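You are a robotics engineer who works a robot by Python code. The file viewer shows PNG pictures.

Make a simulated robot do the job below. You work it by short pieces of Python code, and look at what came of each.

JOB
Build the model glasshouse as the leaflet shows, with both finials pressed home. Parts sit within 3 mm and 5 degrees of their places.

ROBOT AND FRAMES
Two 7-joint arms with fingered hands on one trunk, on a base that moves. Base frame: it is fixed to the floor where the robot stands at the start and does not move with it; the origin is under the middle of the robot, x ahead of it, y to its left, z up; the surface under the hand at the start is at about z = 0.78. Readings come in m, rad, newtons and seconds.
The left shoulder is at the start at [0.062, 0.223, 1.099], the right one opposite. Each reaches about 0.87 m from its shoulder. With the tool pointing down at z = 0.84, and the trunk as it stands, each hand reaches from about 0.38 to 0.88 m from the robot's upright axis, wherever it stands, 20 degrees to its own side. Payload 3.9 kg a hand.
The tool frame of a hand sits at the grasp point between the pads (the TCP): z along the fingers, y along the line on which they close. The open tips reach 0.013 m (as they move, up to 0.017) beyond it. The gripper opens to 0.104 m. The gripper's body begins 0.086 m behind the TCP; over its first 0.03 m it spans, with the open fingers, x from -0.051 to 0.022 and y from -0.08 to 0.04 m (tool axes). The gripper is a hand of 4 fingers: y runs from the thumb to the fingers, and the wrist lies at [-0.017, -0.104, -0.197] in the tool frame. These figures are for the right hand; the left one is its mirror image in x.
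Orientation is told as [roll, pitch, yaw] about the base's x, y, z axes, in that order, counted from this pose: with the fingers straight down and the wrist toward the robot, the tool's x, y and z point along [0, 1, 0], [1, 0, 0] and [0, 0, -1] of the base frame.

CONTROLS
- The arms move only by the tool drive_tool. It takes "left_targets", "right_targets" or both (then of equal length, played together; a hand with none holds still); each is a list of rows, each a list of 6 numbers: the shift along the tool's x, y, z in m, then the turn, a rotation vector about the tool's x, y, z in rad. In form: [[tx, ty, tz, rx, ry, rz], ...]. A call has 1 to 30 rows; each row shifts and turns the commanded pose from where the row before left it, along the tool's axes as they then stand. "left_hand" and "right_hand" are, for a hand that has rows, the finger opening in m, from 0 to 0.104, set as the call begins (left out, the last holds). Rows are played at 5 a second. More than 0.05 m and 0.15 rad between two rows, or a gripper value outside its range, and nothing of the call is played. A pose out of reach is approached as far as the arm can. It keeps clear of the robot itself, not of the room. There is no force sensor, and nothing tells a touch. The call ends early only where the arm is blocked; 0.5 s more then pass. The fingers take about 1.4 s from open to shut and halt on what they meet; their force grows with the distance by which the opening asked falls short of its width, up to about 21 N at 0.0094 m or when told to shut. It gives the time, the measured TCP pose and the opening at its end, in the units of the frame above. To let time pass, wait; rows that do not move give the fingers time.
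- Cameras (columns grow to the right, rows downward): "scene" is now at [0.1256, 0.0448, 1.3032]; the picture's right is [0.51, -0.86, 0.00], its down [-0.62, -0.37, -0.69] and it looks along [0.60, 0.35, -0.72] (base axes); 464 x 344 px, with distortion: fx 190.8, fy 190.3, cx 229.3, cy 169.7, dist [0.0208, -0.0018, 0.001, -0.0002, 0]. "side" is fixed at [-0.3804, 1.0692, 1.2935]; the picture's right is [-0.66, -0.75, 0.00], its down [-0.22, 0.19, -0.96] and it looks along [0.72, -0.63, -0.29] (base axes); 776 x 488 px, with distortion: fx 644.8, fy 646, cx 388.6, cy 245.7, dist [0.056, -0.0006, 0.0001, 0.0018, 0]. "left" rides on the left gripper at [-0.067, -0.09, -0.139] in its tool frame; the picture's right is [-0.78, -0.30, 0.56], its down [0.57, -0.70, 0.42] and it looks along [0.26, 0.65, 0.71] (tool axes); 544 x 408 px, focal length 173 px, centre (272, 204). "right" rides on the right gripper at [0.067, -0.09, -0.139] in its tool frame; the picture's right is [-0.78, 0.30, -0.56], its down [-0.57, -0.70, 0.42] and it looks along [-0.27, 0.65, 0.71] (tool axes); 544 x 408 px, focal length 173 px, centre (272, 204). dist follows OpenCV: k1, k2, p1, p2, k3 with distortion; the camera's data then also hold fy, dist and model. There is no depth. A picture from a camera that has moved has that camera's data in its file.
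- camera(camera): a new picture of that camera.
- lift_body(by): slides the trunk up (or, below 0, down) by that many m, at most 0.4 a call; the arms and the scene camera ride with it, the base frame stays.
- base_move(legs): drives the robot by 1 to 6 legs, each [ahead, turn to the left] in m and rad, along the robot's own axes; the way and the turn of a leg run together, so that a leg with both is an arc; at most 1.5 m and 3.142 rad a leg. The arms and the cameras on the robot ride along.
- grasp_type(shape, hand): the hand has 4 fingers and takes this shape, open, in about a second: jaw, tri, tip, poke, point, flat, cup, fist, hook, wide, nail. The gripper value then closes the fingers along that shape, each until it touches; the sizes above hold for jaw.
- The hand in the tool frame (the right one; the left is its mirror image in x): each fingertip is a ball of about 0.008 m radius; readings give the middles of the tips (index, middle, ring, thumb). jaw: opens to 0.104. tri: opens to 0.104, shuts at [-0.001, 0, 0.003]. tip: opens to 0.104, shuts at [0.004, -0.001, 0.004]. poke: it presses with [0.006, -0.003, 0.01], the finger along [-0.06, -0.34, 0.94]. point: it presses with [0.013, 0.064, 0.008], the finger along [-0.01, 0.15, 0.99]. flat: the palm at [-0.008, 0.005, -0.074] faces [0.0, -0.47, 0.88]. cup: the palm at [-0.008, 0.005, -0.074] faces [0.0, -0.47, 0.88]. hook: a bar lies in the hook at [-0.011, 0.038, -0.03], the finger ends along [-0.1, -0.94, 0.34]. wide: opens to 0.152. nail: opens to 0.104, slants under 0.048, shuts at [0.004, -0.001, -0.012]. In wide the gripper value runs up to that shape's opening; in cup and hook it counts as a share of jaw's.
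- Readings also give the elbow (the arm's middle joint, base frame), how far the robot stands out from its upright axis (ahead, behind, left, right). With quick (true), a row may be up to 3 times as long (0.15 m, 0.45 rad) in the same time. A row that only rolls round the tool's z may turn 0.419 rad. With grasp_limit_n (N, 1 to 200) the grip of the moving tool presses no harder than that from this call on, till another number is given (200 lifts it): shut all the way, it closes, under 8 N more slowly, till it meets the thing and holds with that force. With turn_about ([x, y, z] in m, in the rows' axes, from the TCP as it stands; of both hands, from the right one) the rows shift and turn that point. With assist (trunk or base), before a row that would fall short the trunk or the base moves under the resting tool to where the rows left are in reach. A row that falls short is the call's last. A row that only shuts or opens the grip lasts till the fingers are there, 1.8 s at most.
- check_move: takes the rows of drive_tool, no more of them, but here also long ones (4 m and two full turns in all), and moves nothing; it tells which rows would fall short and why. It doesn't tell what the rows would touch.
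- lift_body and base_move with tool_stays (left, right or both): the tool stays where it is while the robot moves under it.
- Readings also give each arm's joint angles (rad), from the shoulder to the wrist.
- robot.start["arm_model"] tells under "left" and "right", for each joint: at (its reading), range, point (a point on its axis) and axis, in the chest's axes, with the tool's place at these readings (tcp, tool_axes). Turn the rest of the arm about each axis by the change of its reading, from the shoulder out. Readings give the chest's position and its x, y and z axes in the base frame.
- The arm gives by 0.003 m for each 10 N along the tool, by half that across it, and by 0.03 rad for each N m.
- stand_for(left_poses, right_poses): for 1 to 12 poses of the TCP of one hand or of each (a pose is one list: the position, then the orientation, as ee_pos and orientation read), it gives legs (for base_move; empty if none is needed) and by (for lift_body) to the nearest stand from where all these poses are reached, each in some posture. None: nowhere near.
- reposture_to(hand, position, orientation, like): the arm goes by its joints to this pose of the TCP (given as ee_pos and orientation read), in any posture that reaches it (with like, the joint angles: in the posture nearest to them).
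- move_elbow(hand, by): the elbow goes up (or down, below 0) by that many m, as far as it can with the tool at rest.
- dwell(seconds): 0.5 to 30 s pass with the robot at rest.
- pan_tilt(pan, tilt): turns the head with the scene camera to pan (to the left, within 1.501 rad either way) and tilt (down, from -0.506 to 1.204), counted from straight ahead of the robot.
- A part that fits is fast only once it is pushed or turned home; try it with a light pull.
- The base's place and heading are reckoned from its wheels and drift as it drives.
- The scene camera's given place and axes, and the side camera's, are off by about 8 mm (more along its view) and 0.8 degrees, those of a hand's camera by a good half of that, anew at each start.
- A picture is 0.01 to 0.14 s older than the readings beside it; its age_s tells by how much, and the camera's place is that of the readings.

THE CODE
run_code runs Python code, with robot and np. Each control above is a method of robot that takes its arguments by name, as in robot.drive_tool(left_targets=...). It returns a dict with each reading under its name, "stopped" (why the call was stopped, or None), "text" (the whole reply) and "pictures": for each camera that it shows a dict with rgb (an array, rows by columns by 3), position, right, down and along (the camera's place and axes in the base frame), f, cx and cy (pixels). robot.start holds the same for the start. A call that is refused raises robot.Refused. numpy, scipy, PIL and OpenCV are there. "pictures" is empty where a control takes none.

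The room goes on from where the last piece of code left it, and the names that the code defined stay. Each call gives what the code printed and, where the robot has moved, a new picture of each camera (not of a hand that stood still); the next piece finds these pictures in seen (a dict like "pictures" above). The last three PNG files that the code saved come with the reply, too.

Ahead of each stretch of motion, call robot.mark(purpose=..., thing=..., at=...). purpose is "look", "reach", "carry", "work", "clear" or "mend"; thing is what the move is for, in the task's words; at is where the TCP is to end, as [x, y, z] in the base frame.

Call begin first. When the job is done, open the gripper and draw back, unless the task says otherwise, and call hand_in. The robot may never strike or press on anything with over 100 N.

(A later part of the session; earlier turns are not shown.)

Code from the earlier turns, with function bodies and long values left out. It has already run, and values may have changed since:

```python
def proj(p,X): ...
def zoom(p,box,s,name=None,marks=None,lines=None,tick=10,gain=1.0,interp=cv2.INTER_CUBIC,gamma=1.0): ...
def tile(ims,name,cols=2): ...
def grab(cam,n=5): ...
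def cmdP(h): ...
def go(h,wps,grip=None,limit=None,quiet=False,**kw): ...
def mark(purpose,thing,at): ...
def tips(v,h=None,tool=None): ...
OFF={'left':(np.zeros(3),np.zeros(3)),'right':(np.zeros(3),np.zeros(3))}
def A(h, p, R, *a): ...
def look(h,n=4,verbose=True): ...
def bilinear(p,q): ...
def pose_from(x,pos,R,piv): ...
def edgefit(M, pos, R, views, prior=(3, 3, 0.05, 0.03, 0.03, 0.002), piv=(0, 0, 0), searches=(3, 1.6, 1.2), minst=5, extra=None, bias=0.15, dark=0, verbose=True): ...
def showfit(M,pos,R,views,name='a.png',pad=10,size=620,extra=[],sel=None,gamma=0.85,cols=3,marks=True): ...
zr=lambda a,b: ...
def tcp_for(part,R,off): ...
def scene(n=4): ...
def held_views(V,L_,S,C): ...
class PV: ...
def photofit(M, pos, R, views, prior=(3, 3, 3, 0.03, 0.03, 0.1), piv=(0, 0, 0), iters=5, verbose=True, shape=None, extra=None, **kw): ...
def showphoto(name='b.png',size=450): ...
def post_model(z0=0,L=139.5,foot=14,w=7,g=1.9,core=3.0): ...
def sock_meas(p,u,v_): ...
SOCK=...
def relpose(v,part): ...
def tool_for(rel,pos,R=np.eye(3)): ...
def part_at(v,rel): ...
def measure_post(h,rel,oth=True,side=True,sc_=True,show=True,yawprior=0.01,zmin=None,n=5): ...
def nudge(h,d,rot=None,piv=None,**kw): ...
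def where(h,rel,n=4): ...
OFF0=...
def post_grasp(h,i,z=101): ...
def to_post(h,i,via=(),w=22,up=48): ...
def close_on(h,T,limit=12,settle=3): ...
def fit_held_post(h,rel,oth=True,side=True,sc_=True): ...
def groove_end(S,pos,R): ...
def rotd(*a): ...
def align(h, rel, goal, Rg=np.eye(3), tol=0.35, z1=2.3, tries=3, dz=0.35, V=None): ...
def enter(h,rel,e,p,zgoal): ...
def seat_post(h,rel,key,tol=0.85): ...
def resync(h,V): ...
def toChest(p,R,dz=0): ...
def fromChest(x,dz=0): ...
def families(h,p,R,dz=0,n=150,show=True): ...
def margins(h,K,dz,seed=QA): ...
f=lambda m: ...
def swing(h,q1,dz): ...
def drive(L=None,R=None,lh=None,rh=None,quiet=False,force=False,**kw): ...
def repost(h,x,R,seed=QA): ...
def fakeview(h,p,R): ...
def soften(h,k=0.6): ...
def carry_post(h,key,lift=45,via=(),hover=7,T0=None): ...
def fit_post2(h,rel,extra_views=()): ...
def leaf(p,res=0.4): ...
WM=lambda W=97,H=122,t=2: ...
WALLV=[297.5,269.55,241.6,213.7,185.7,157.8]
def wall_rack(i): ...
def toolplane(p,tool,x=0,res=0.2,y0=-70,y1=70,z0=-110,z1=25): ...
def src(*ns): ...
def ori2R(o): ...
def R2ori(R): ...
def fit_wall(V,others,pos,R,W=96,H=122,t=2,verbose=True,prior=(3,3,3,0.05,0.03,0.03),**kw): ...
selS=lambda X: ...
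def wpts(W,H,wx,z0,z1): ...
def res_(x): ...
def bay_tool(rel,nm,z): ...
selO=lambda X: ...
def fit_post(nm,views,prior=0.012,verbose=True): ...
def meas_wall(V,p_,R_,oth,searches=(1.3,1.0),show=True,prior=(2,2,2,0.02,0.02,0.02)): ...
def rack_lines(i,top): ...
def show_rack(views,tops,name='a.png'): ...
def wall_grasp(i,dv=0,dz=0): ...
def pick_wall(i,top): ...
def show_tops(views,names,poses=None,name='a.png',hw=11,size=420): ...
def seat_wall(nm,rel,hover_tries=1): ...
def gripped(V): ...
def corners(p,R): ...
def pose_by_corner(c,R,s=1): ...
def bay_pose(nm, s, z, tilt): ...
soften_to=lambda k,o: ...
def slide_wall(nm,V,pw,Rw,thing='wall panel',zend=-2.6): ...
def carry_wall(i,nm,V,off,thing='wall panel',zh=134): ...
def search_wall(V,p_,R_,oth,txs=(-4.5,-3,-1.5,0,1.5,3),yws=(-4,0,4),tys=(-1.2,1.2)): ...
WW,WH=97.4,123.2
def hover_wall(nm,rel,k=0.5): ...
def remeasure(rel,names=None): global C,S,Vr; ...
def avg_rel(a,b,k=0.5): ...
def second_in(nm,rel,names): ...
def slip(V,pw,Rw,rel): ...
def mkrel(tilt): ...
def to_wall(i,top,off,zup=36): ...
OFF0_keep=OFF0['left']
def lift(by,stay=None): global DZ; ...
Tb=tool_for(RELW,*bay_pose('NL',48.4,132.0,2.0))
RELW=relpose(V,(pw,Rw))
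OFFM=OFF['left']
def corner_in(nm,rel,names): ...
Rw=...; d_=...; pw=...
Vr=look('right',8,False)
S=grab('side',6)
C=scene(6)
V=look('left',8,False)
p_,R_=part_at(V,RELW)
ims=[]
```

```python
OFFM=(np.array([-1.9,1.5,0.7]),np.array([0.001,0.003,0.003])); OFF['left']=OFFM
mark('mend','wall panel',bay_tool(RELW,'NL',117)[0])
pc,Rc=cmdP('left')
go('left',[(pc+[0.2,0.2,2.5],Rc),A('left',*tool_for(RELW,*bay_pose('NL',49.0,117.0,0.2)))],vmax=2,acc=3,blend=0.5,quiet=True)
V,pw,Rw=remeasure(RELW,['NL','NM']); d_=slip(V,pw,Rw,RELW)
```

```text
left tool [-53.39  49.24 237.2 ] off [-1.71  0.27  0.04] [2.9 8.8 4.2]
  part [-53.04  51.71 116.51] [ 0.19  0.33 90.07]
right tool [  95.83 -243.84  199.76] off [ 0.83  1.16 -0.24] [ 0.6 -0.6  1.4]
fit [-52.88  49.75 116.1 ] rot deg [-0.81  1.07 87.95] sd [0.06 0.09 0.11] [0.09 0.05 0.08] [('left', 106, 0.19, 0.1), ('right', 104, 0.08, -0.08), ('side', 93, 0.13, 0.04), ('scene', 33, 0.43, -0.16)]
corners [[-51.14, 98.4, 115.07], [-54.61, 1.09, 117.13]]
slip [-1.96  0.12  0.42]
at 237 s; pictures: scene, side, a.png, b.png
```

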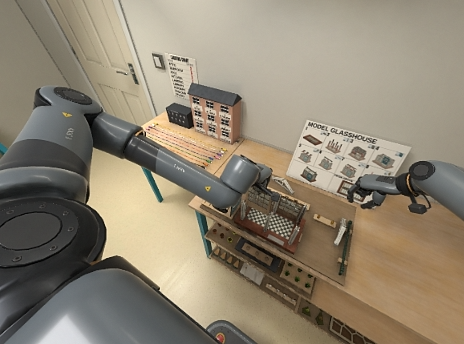

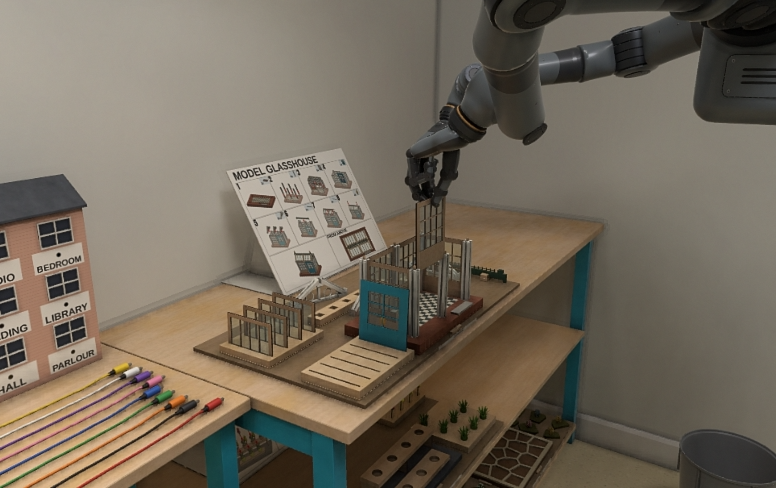

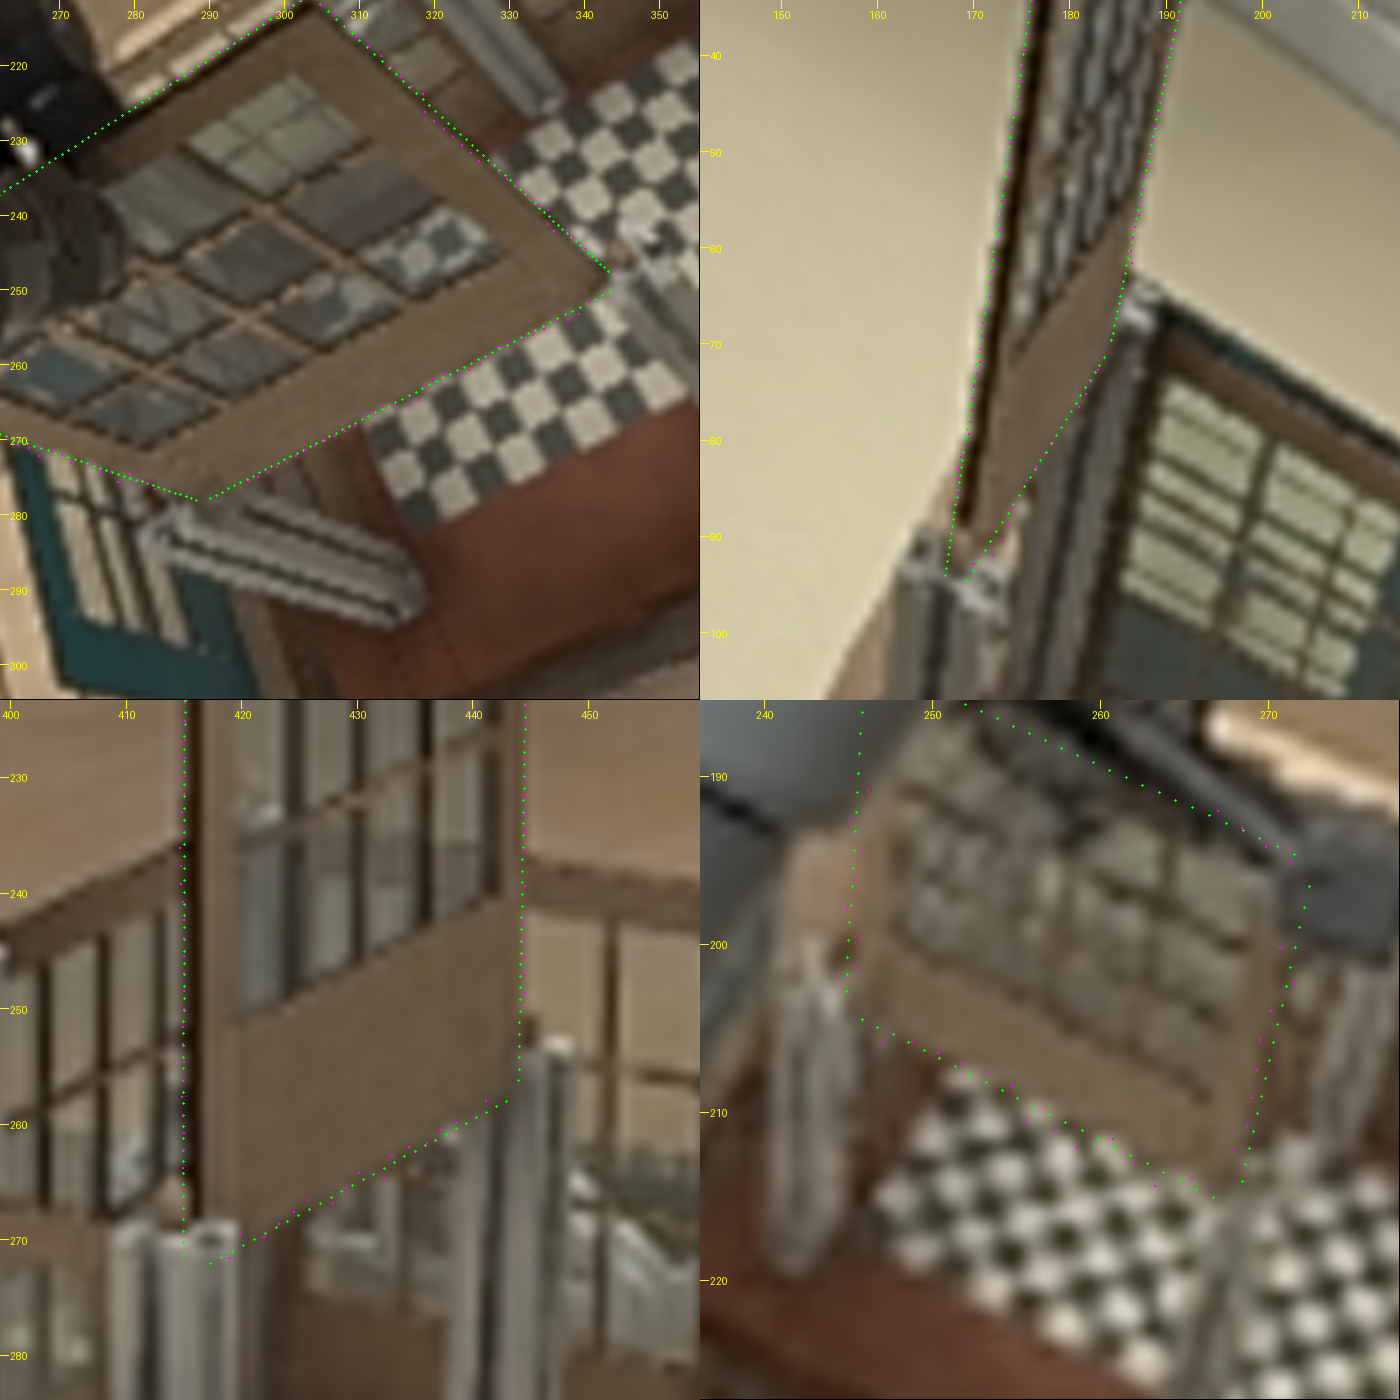

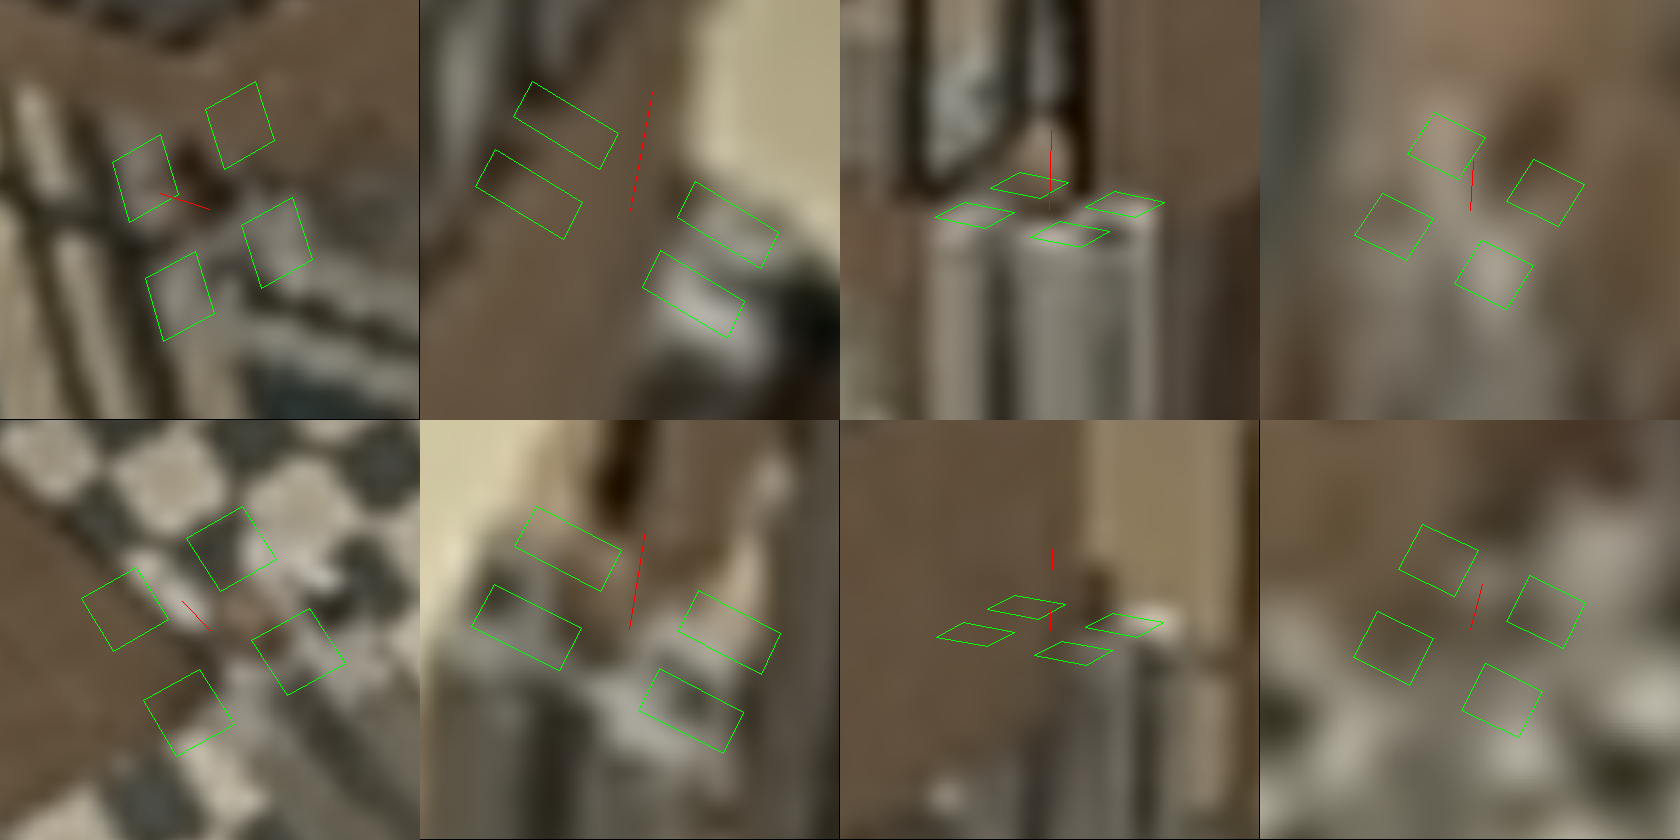

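```python
RELW=relpose(V,(pw,Rw)); OFFM=(np.array([-1.85,1.0,0.5]),np.array([0.0015,0.005,0.0035])); OFF['left']=OFFM
go('left',[A('left',*tool_for(RELW,*bay_pose('NL',49.1,116.5,0.2)))],vmax=2,acc=3,quiet=True)
V,pw,Rw=remeasure(RELW,['NL','NM']); d_=slip(V,pw,Rw,RELW)
```

```text
left tool [-53.33  50.28 237.5 ] off [-1.86  1.14  0.26] [ 0.4 -1.6  4. ]
  part [-51.73  52.81 116.44] [-0.5  -0.09 90.03]
right tool [  95.79 -243.78  199.68] off [ 0.79  1.22 -0.32] [ 0.6 -0.7  1.4]
fit [-50.89  52.55 116.36] rot deg [-0.93 -0.28 89.8 ] sd [0.05 0.09 0.11] [0.1  0.05 0.07] [('left', 107, 0.11, 0.08), ('right', 103, 0.09, -0.05), ('side', 90, 0.16, 0.0), ('scene', 33, 0.32, -0.08)]
corners [[-50.72, 101.25, 116.0], [-51.07, 3.85, 116.71]]
slip [-0.3   0.81  0.14]
at 239 s; pictures: scene, side, a.png, b.png
```

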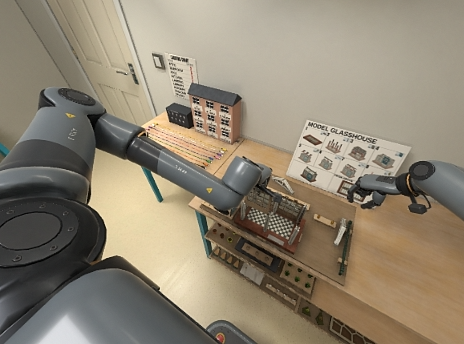

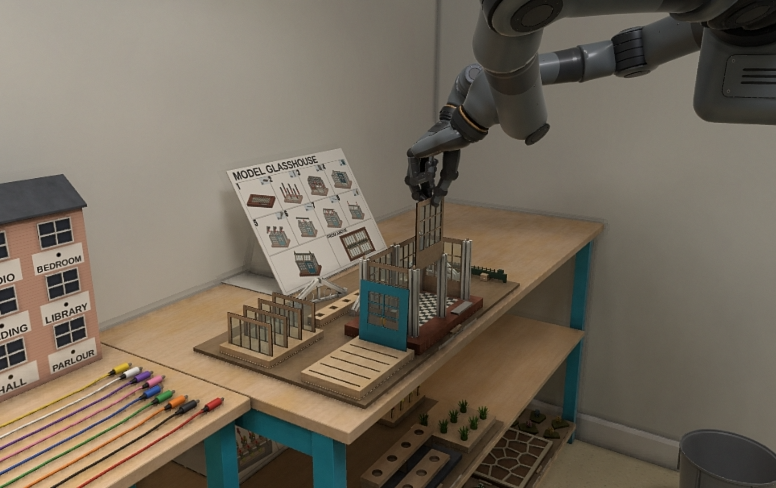

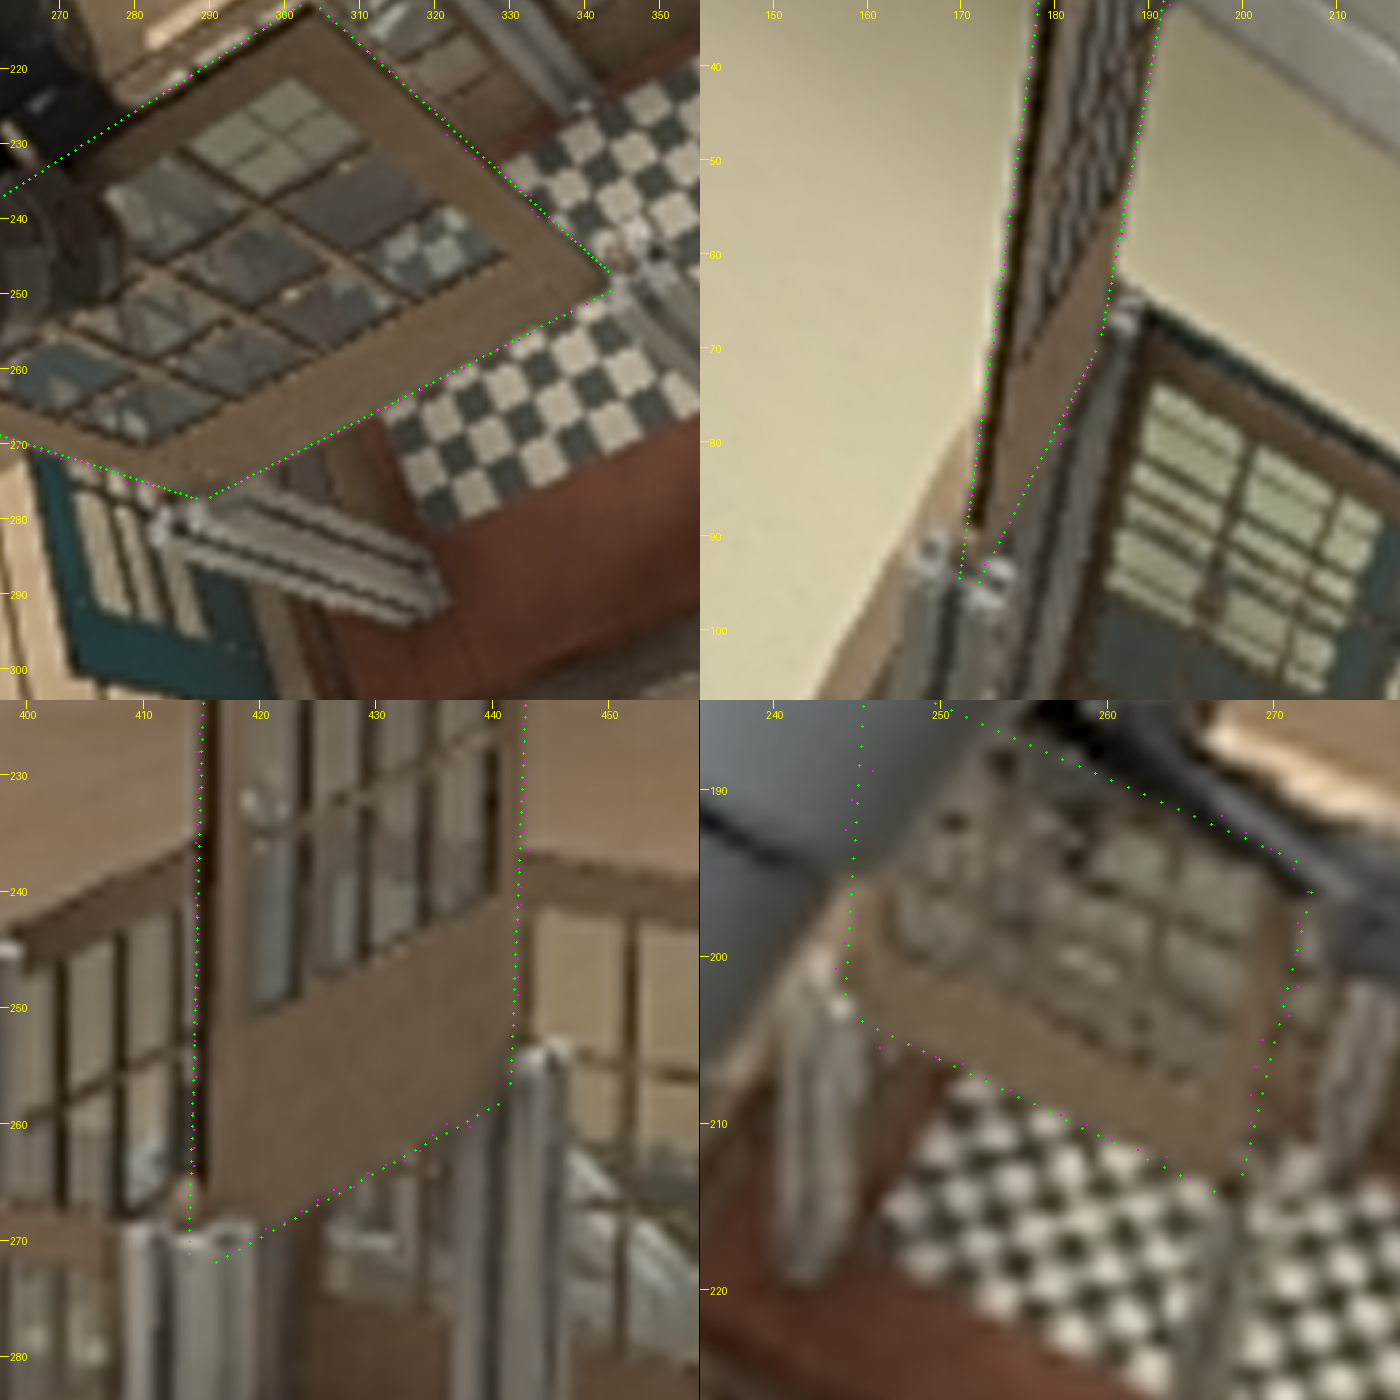

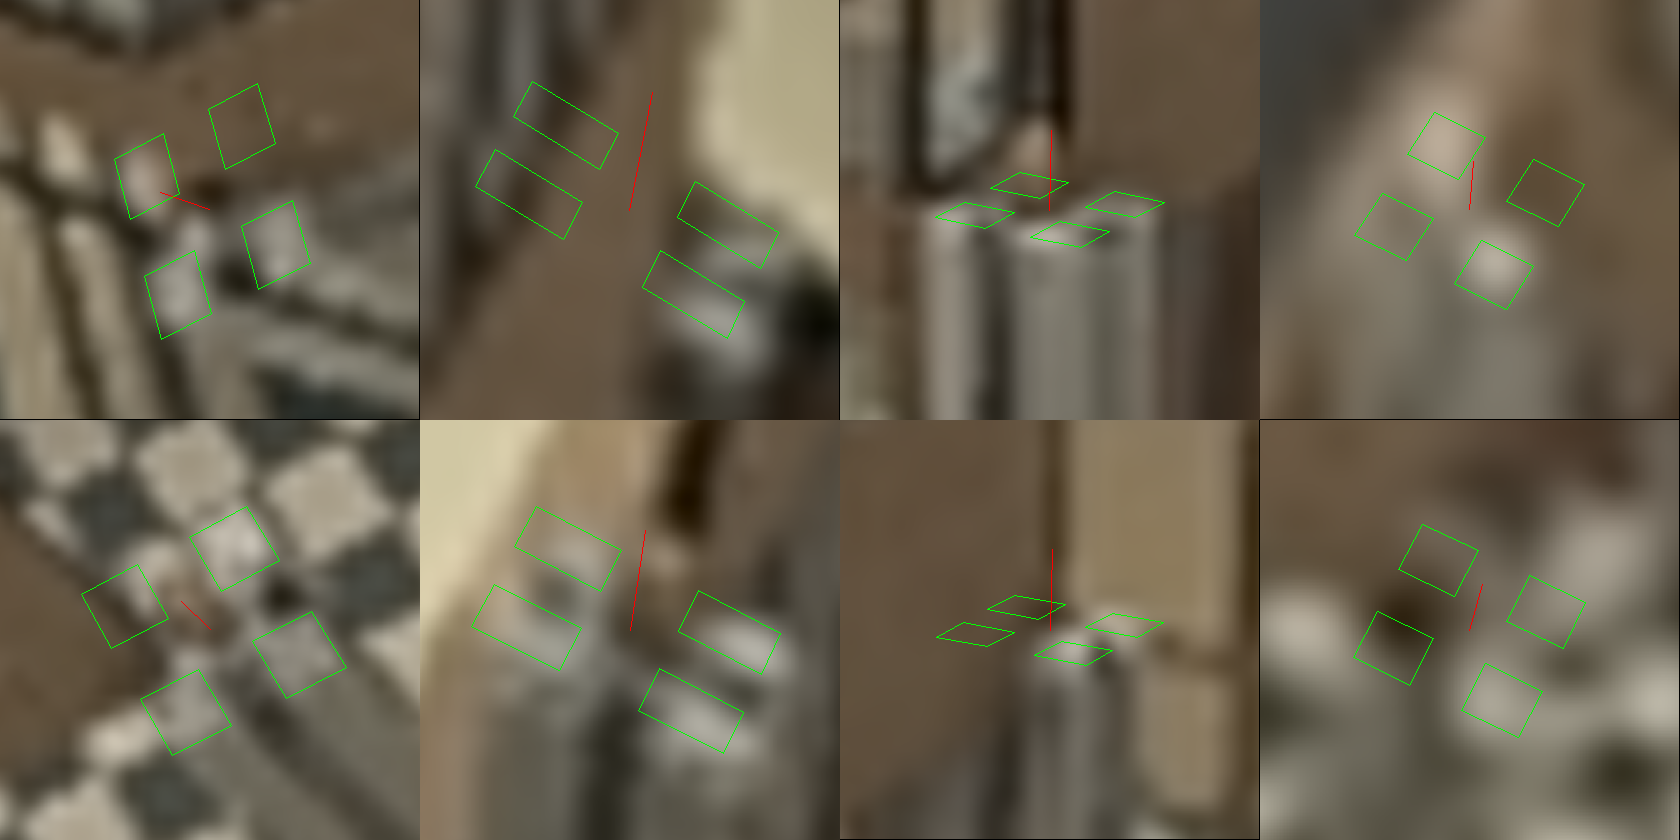

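```python
RELW=avg_rel(relpose(V,(pw,Rw)),RELW,0.8); soften_to(0.5,OFFM)
mark('work','wall panel',bay_tool(RELW,'NL',0)[0])
go('left',[A('left',*bay_tool(RELW,'NL',116.3)),A('left',*bay_tool(RELW,'NL',110))],vmax=1.6,acc=3,blend=0.3,quiet=True)
V,pw,Rw=remeasure(RELW,['NL','NM']); d_=slip(V,pw,Rw,RELW)
```

```text
left tool [-54.08  49.31 230.74] off [-2.62  1.12 -0.01] [-3.7  2.7  0.2]
  part [-53.4   51.88 109.6 ] [-0.16  0.25 89.79]
right tool [  95.79 -243.86  199.77] off [ 0.79  1.14 -0.23] [ 0.5 -0.8  1.4]
fit [-52.6  51.6 109.9] rot deg [-0.56 -0.08 89.95] sd [0.05 0.09 0.11] [0.1  0.05 0.08] [('left', 100, 0.11, 0.06), ('right', 100, 0.09, -0.09), ('side', 84, 0.11, 0.01), ('scene', 30, 0.39, 0.03)]
corners [[-52.56, 100.3, 109.64], [-52.64, 2.9, 110.16]]
slip [-0.31  0.81 -0.25]
at 240 s; pictures: scene, left, side, a.png, b.png
```

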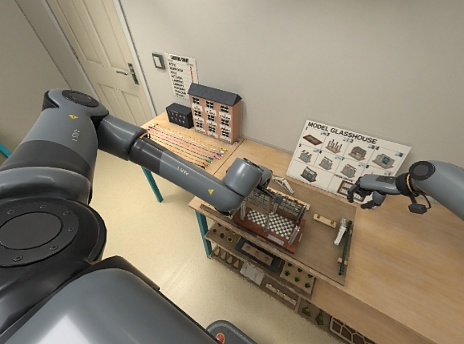

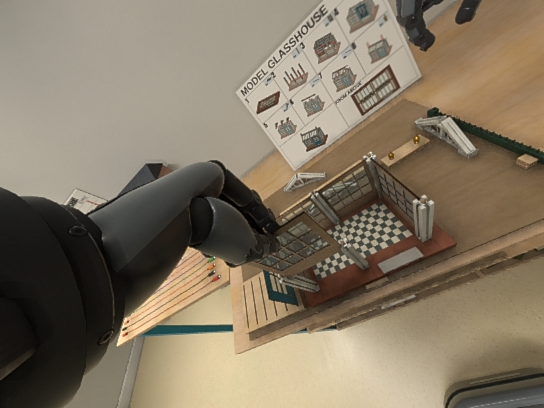

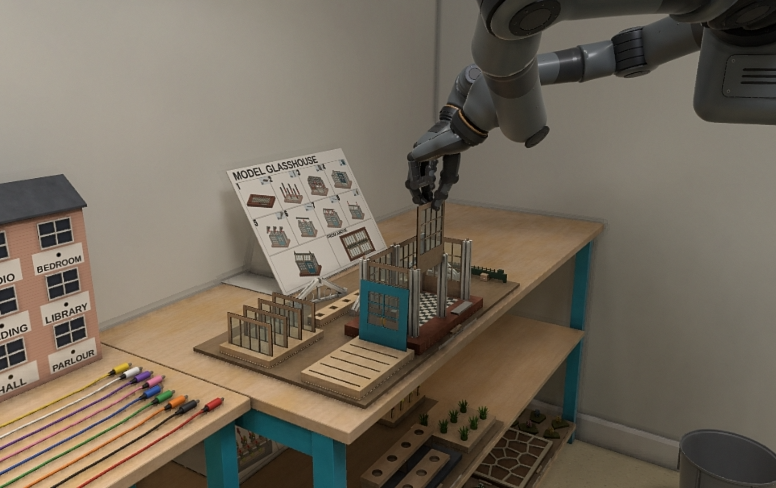

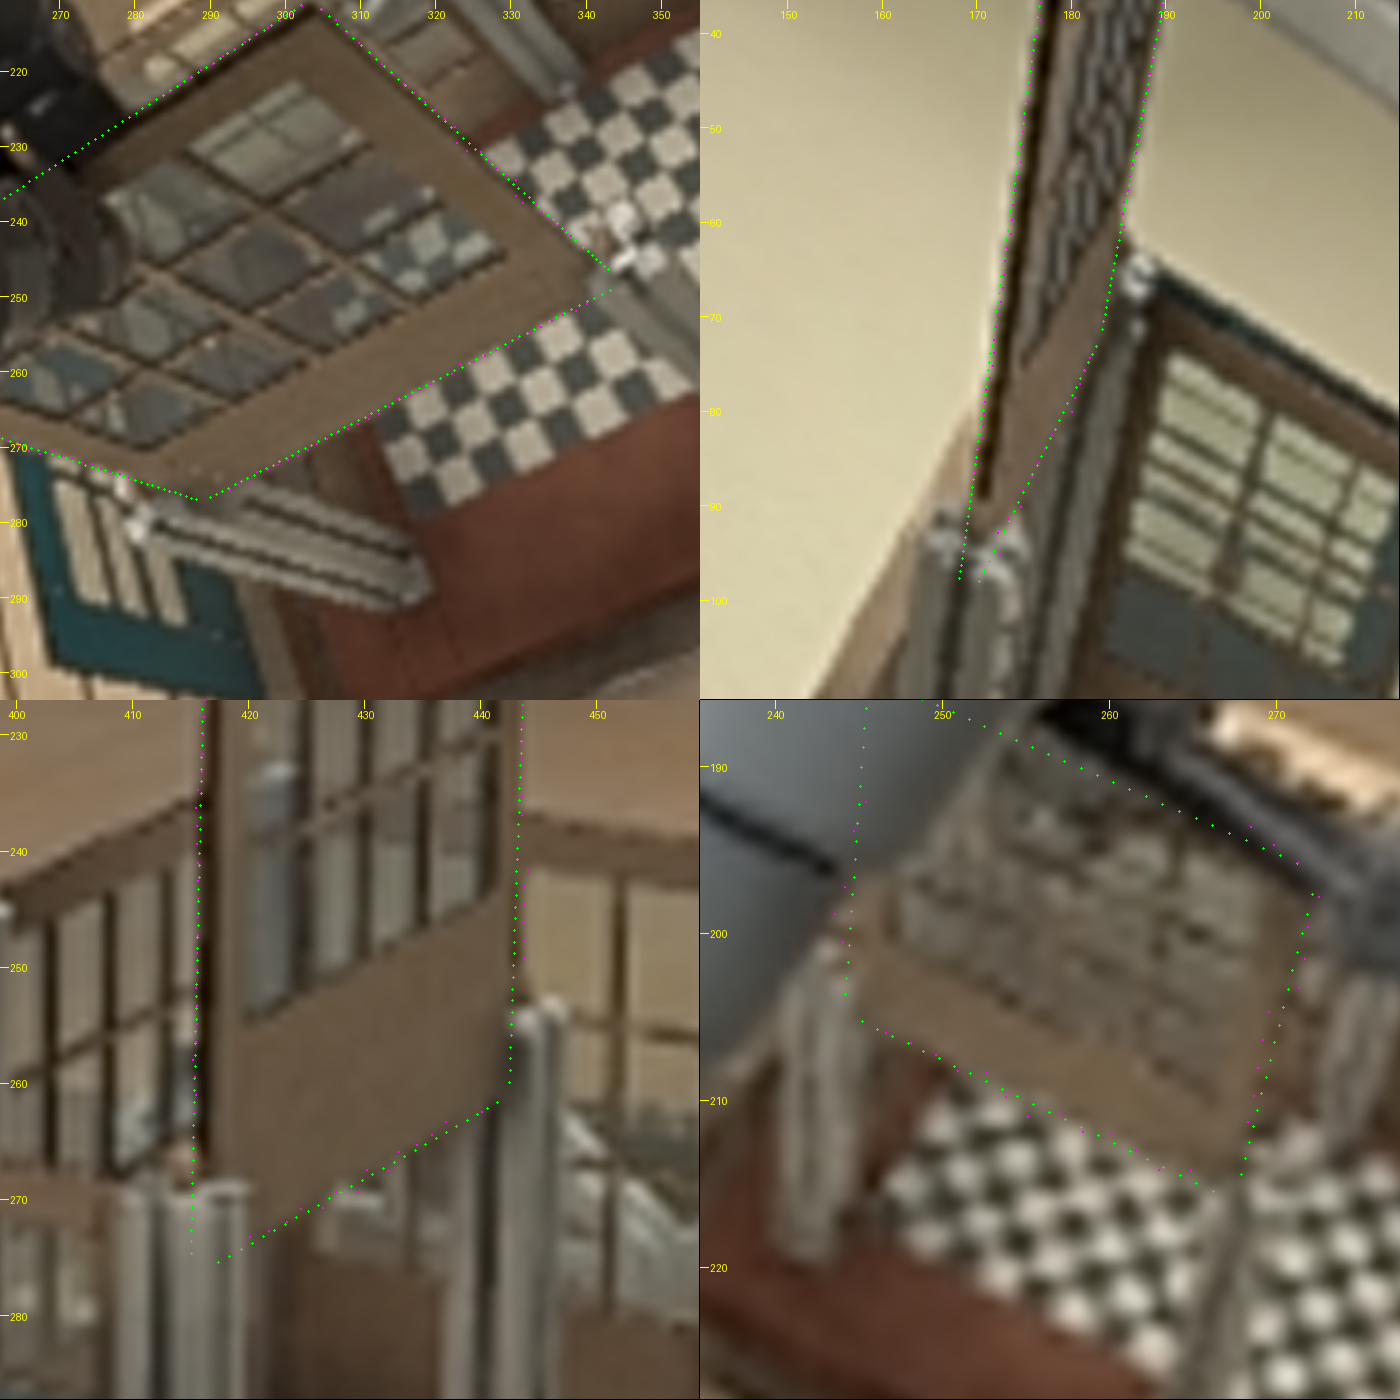

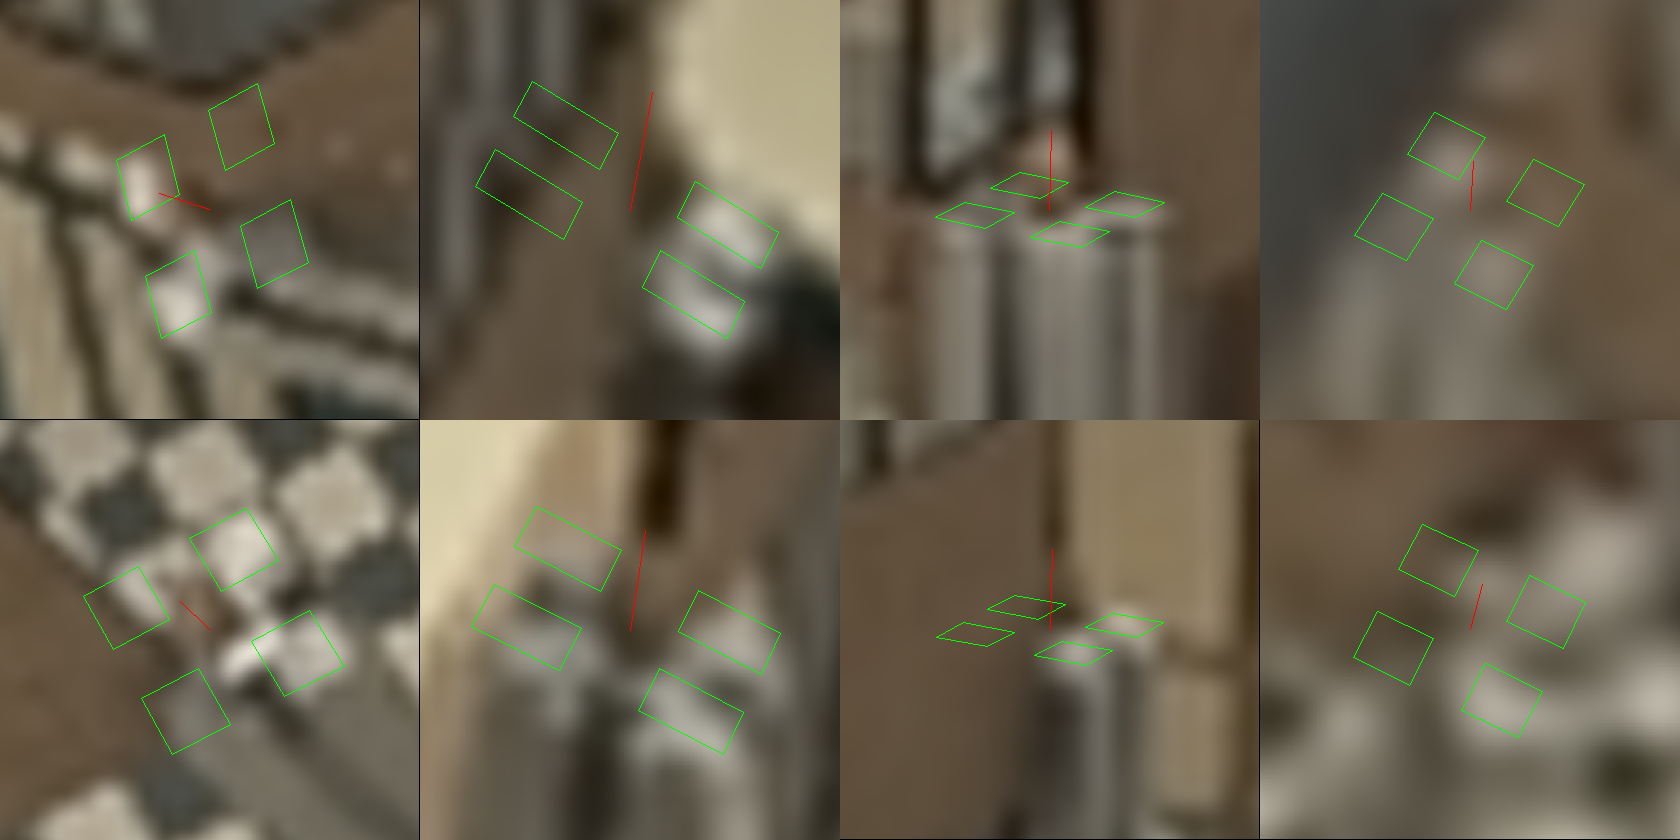

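```python
V,p_,R_=slide_wall('NL',V,pw,Rw,zend=-2.0)
S=grab('side',4); show_rack([S,V],{5:-7})
```

```text
left tool [-53.21  48.79 119.89] off [-2.3   0.38  1.3 ] [ 1.9 -1.7  2.3]
  part [-51.91  52.09  -0.93] [-0.11 -0.39 90.03]
[[-0.0069, 0.0058, 0.003], [0.0112, 0.0067, 0.0048], [0.0306, -0.0038, -0.0643], [0.0017, -0.0081, 0.0026]]
at 243 s; pictures: scene, left, side, b.png, a.png
```

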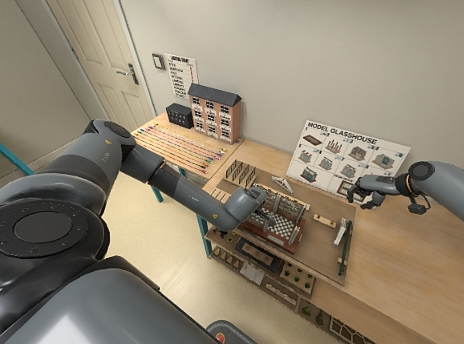

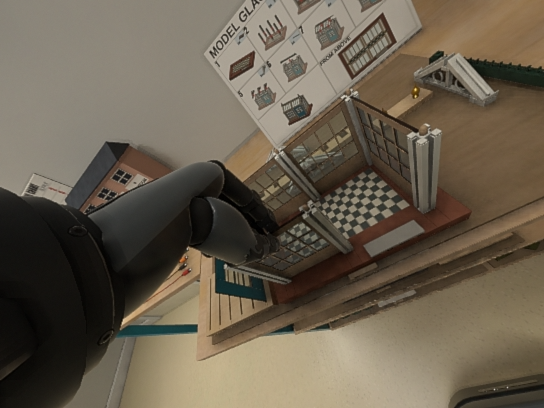

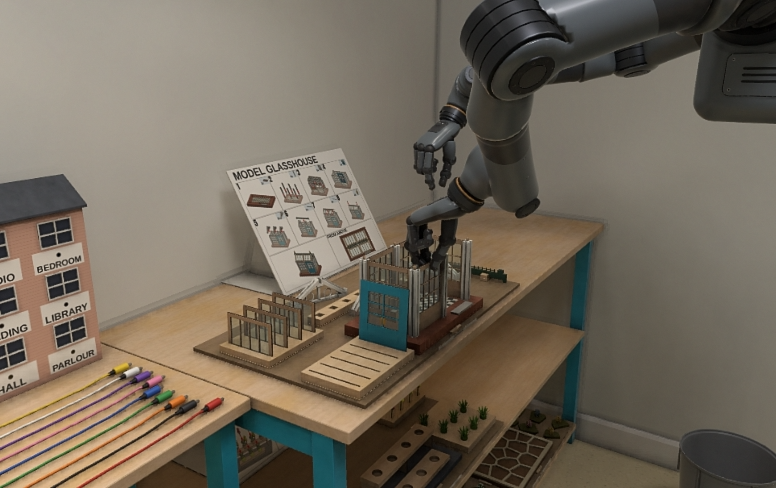

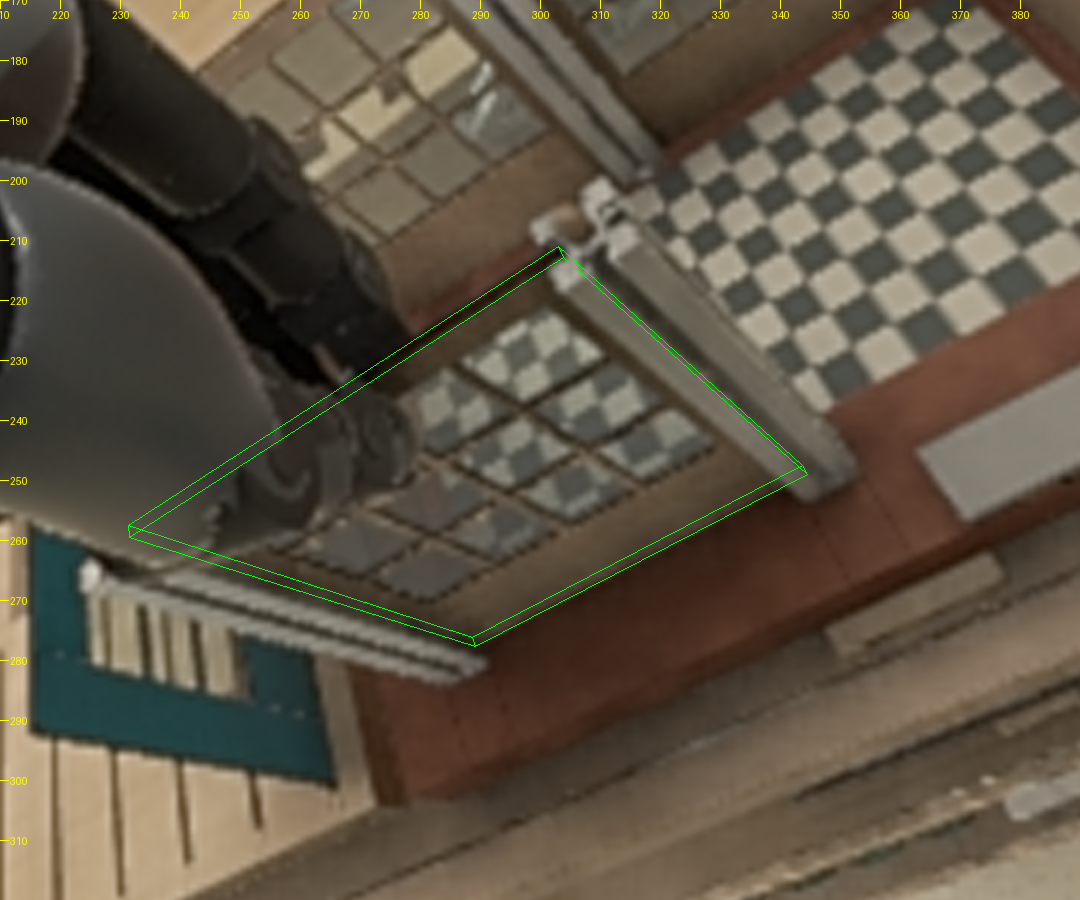

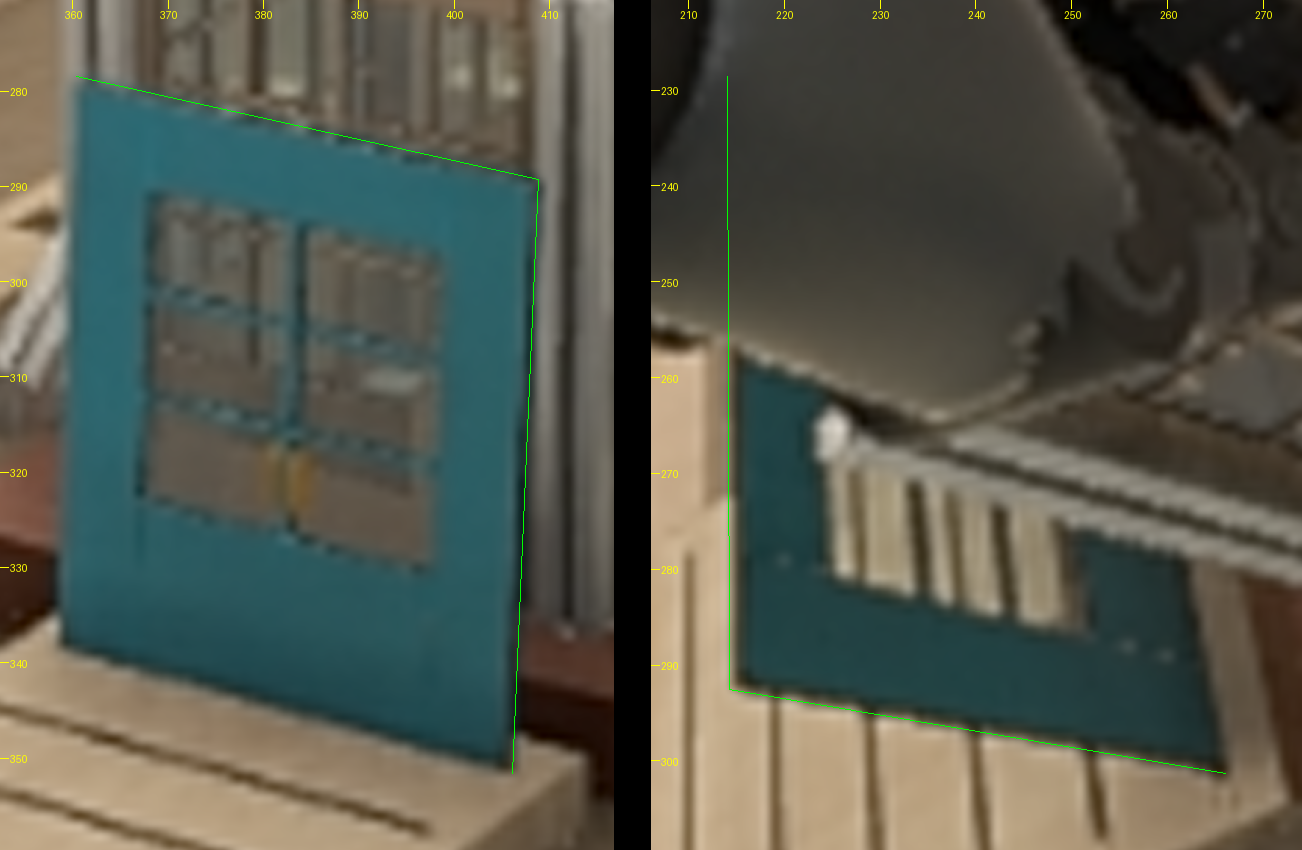

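```python
OFFR=(np.array([-0.6,2.0,0.5]),np.array([-0.001,0.003,0.003]))
V=to_wall(5,-7,OFFR); tp=tips(V); print(np.round(tp,1))
assert abs(tp[:2,1].mean()-(WALLV[5]-16.3))<2.5
OFF0['left']=OFFR
V=pick_wall(5,-7); OFF0['left']=OFF0_keep
S=grab('side',4); show_rack([S,V],{5:0})
```

```text
left n 28 rms 0.18 dv [-0.8  0.5 -2.  -0.1 -0.6  1. ]
left tool [-19.01 155.04 118.47] off [0.99 2.34 0.77] [ 3.6  2.3 -0.3]
[[-27.4 141.9 114.7]
 [ -8.7 141.1 114.7]
 [ 11.1 162.4 173. ]
 [-18.4 169.1 115.6]]
grip 0.0009 [[-0.0067, 0.0074, 0.0036], [0.0102, 0.0071, 0.0025], [0.0302, -0.0067, -0.0601], [-0.0005, -0.0068, 0.0023]]
left n 10 rms 0.09 dv [ 0.4  0.6 -0.9 -0.6 -1.8 -1.8]
left tool [-21.2  156.43 100.73] off [-0.09  0.47  0.22] [-2.  -2.1 -1.1]
at 251 s; pictures: scene, left, side, a.png
```

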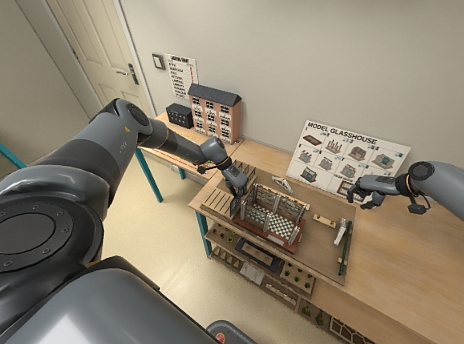

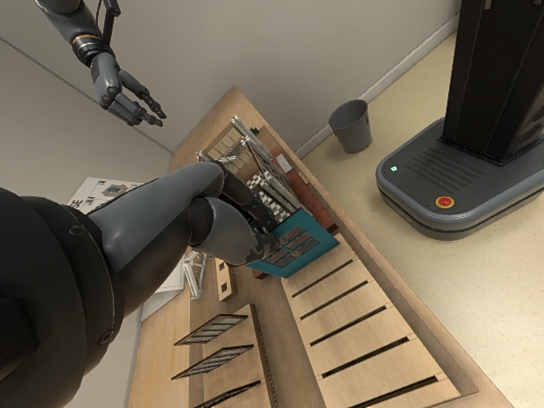

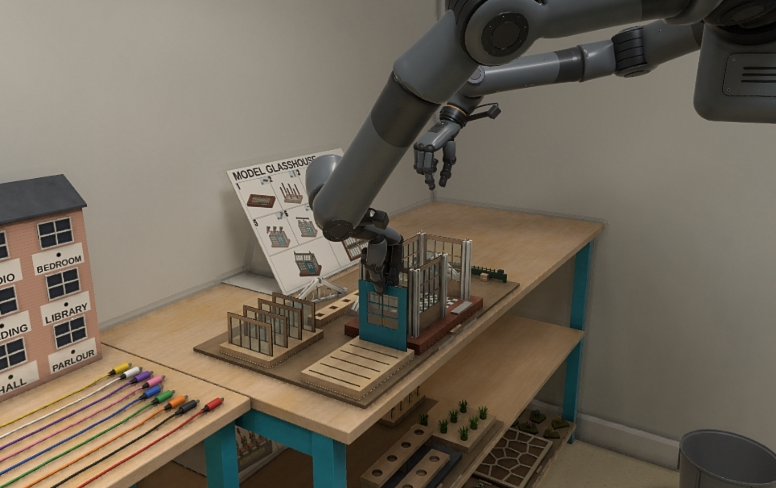

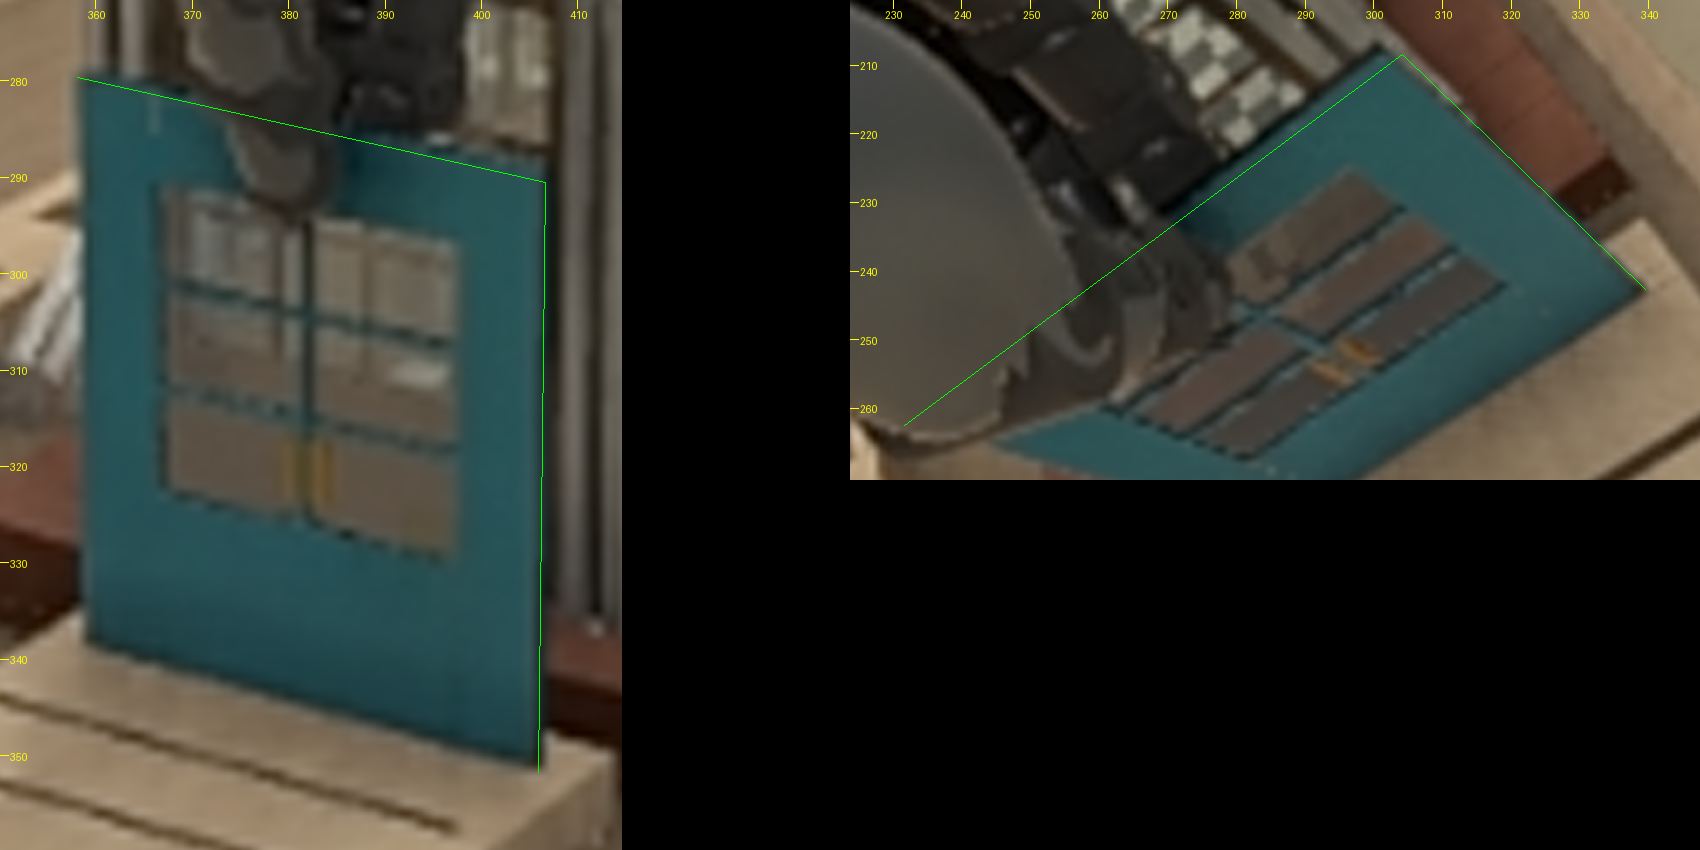

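```python
def carry_wall(i,nm,V,off,thing='wall panel',zh=134,sw=1.5,z0=-19.5):
    rel=relpose(V,(np.array([-20,WALLV[i],z0]),np.eye(3)))
    pc,Rc=cmdP('left'); OFF['left']=off
    piv=rel[0]+rel[1]@[0,0,WH-8]; Rn=rel[1]@rotd(sw,0,0); rel=(piv-Rn@[0,0,WH-8],Rn)
    Tb=tool_for(rel,*bay_pose(nm,48.5,zh,2.0)); mark('carry',thing,bay_tool(rel,nm,0)[0])
    go('left',[(pc+[0,0,16],Rc,6),(pc+[0,0,170],Rc,32),A('left',Tb[0]+[0,0,14],Tb[1],32),A('left',*Tb,10)],blend=[0,14,10],quiet=True)
    V,p_,R_=where('left',rel,6); print(V['read']['left_fingertips']); return V,p_,R_
OFFM=(np.array([-1.7,1.0,0.3]),np.array([0.0005,0.003,0.002]))
V,p_,R_=carry_wall(5,'NR',V,OFFM,'door',zh=135,z0=-18.5)
Vr=look('right',5,False); S=grab('side',4); C=scene(4)
pw,Rw=search_wall(V,p_,R_,[Vr,S,C],txs=(-3,-1.5,0,1.5,3),yws=(-3,3)); print(corners(pw,Rw))
show_tops([V,Vr,S,C],['NM','NR'],name='b.png')
```

```text
left tool [-51.53 -49.89 256.27] off [-1.97  0.62  0.64] [-1.7  0.4  1. ]
  part [-52.49 -53.11 137.04] [-1.78  1.55 89.93]
[[-0.0067, 0.0074, 0.0036], [0.0102, 0.0071, 0.0025], [0.0305, -0.0051, -0.0654], [-0.0005, -0.0068, 0.0023]]
right tool [  95.93 -243.63  200.25] off [0.93 1.37 0.25] [-0.8 -0.1  1.5]
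scores [(177, [-49.0, -53.1, 136.5]), (162, [-49.5, -53.6, 136.6]), (151, [-51.5, -52.6, 137.6]), (130, [-48.3, -52.6, 136.4]), (123, [-60.4, -55.5, 136.6]), (114, [-48.2, -52.7, 136.3])]
fit [-48.92 -53.07 135.92] rot deg [-2.74  1.43 89.71] sd [0.05 0.1  0.09] [0.08 0.04 0.06] [('left', 124, 0.16, -0.03), ('right', 140, 0.35, 0.0), ('side', 98, 0.27, -0.1), ('scene', 40, 0.34, -0.12)]
(array([-48.6701,  -4.424 , 133.668 ]), array([ -49.1659, -101.7184,  138.1753]))
at 257 s; pictures: scene, left, side, a.png, b.png
```

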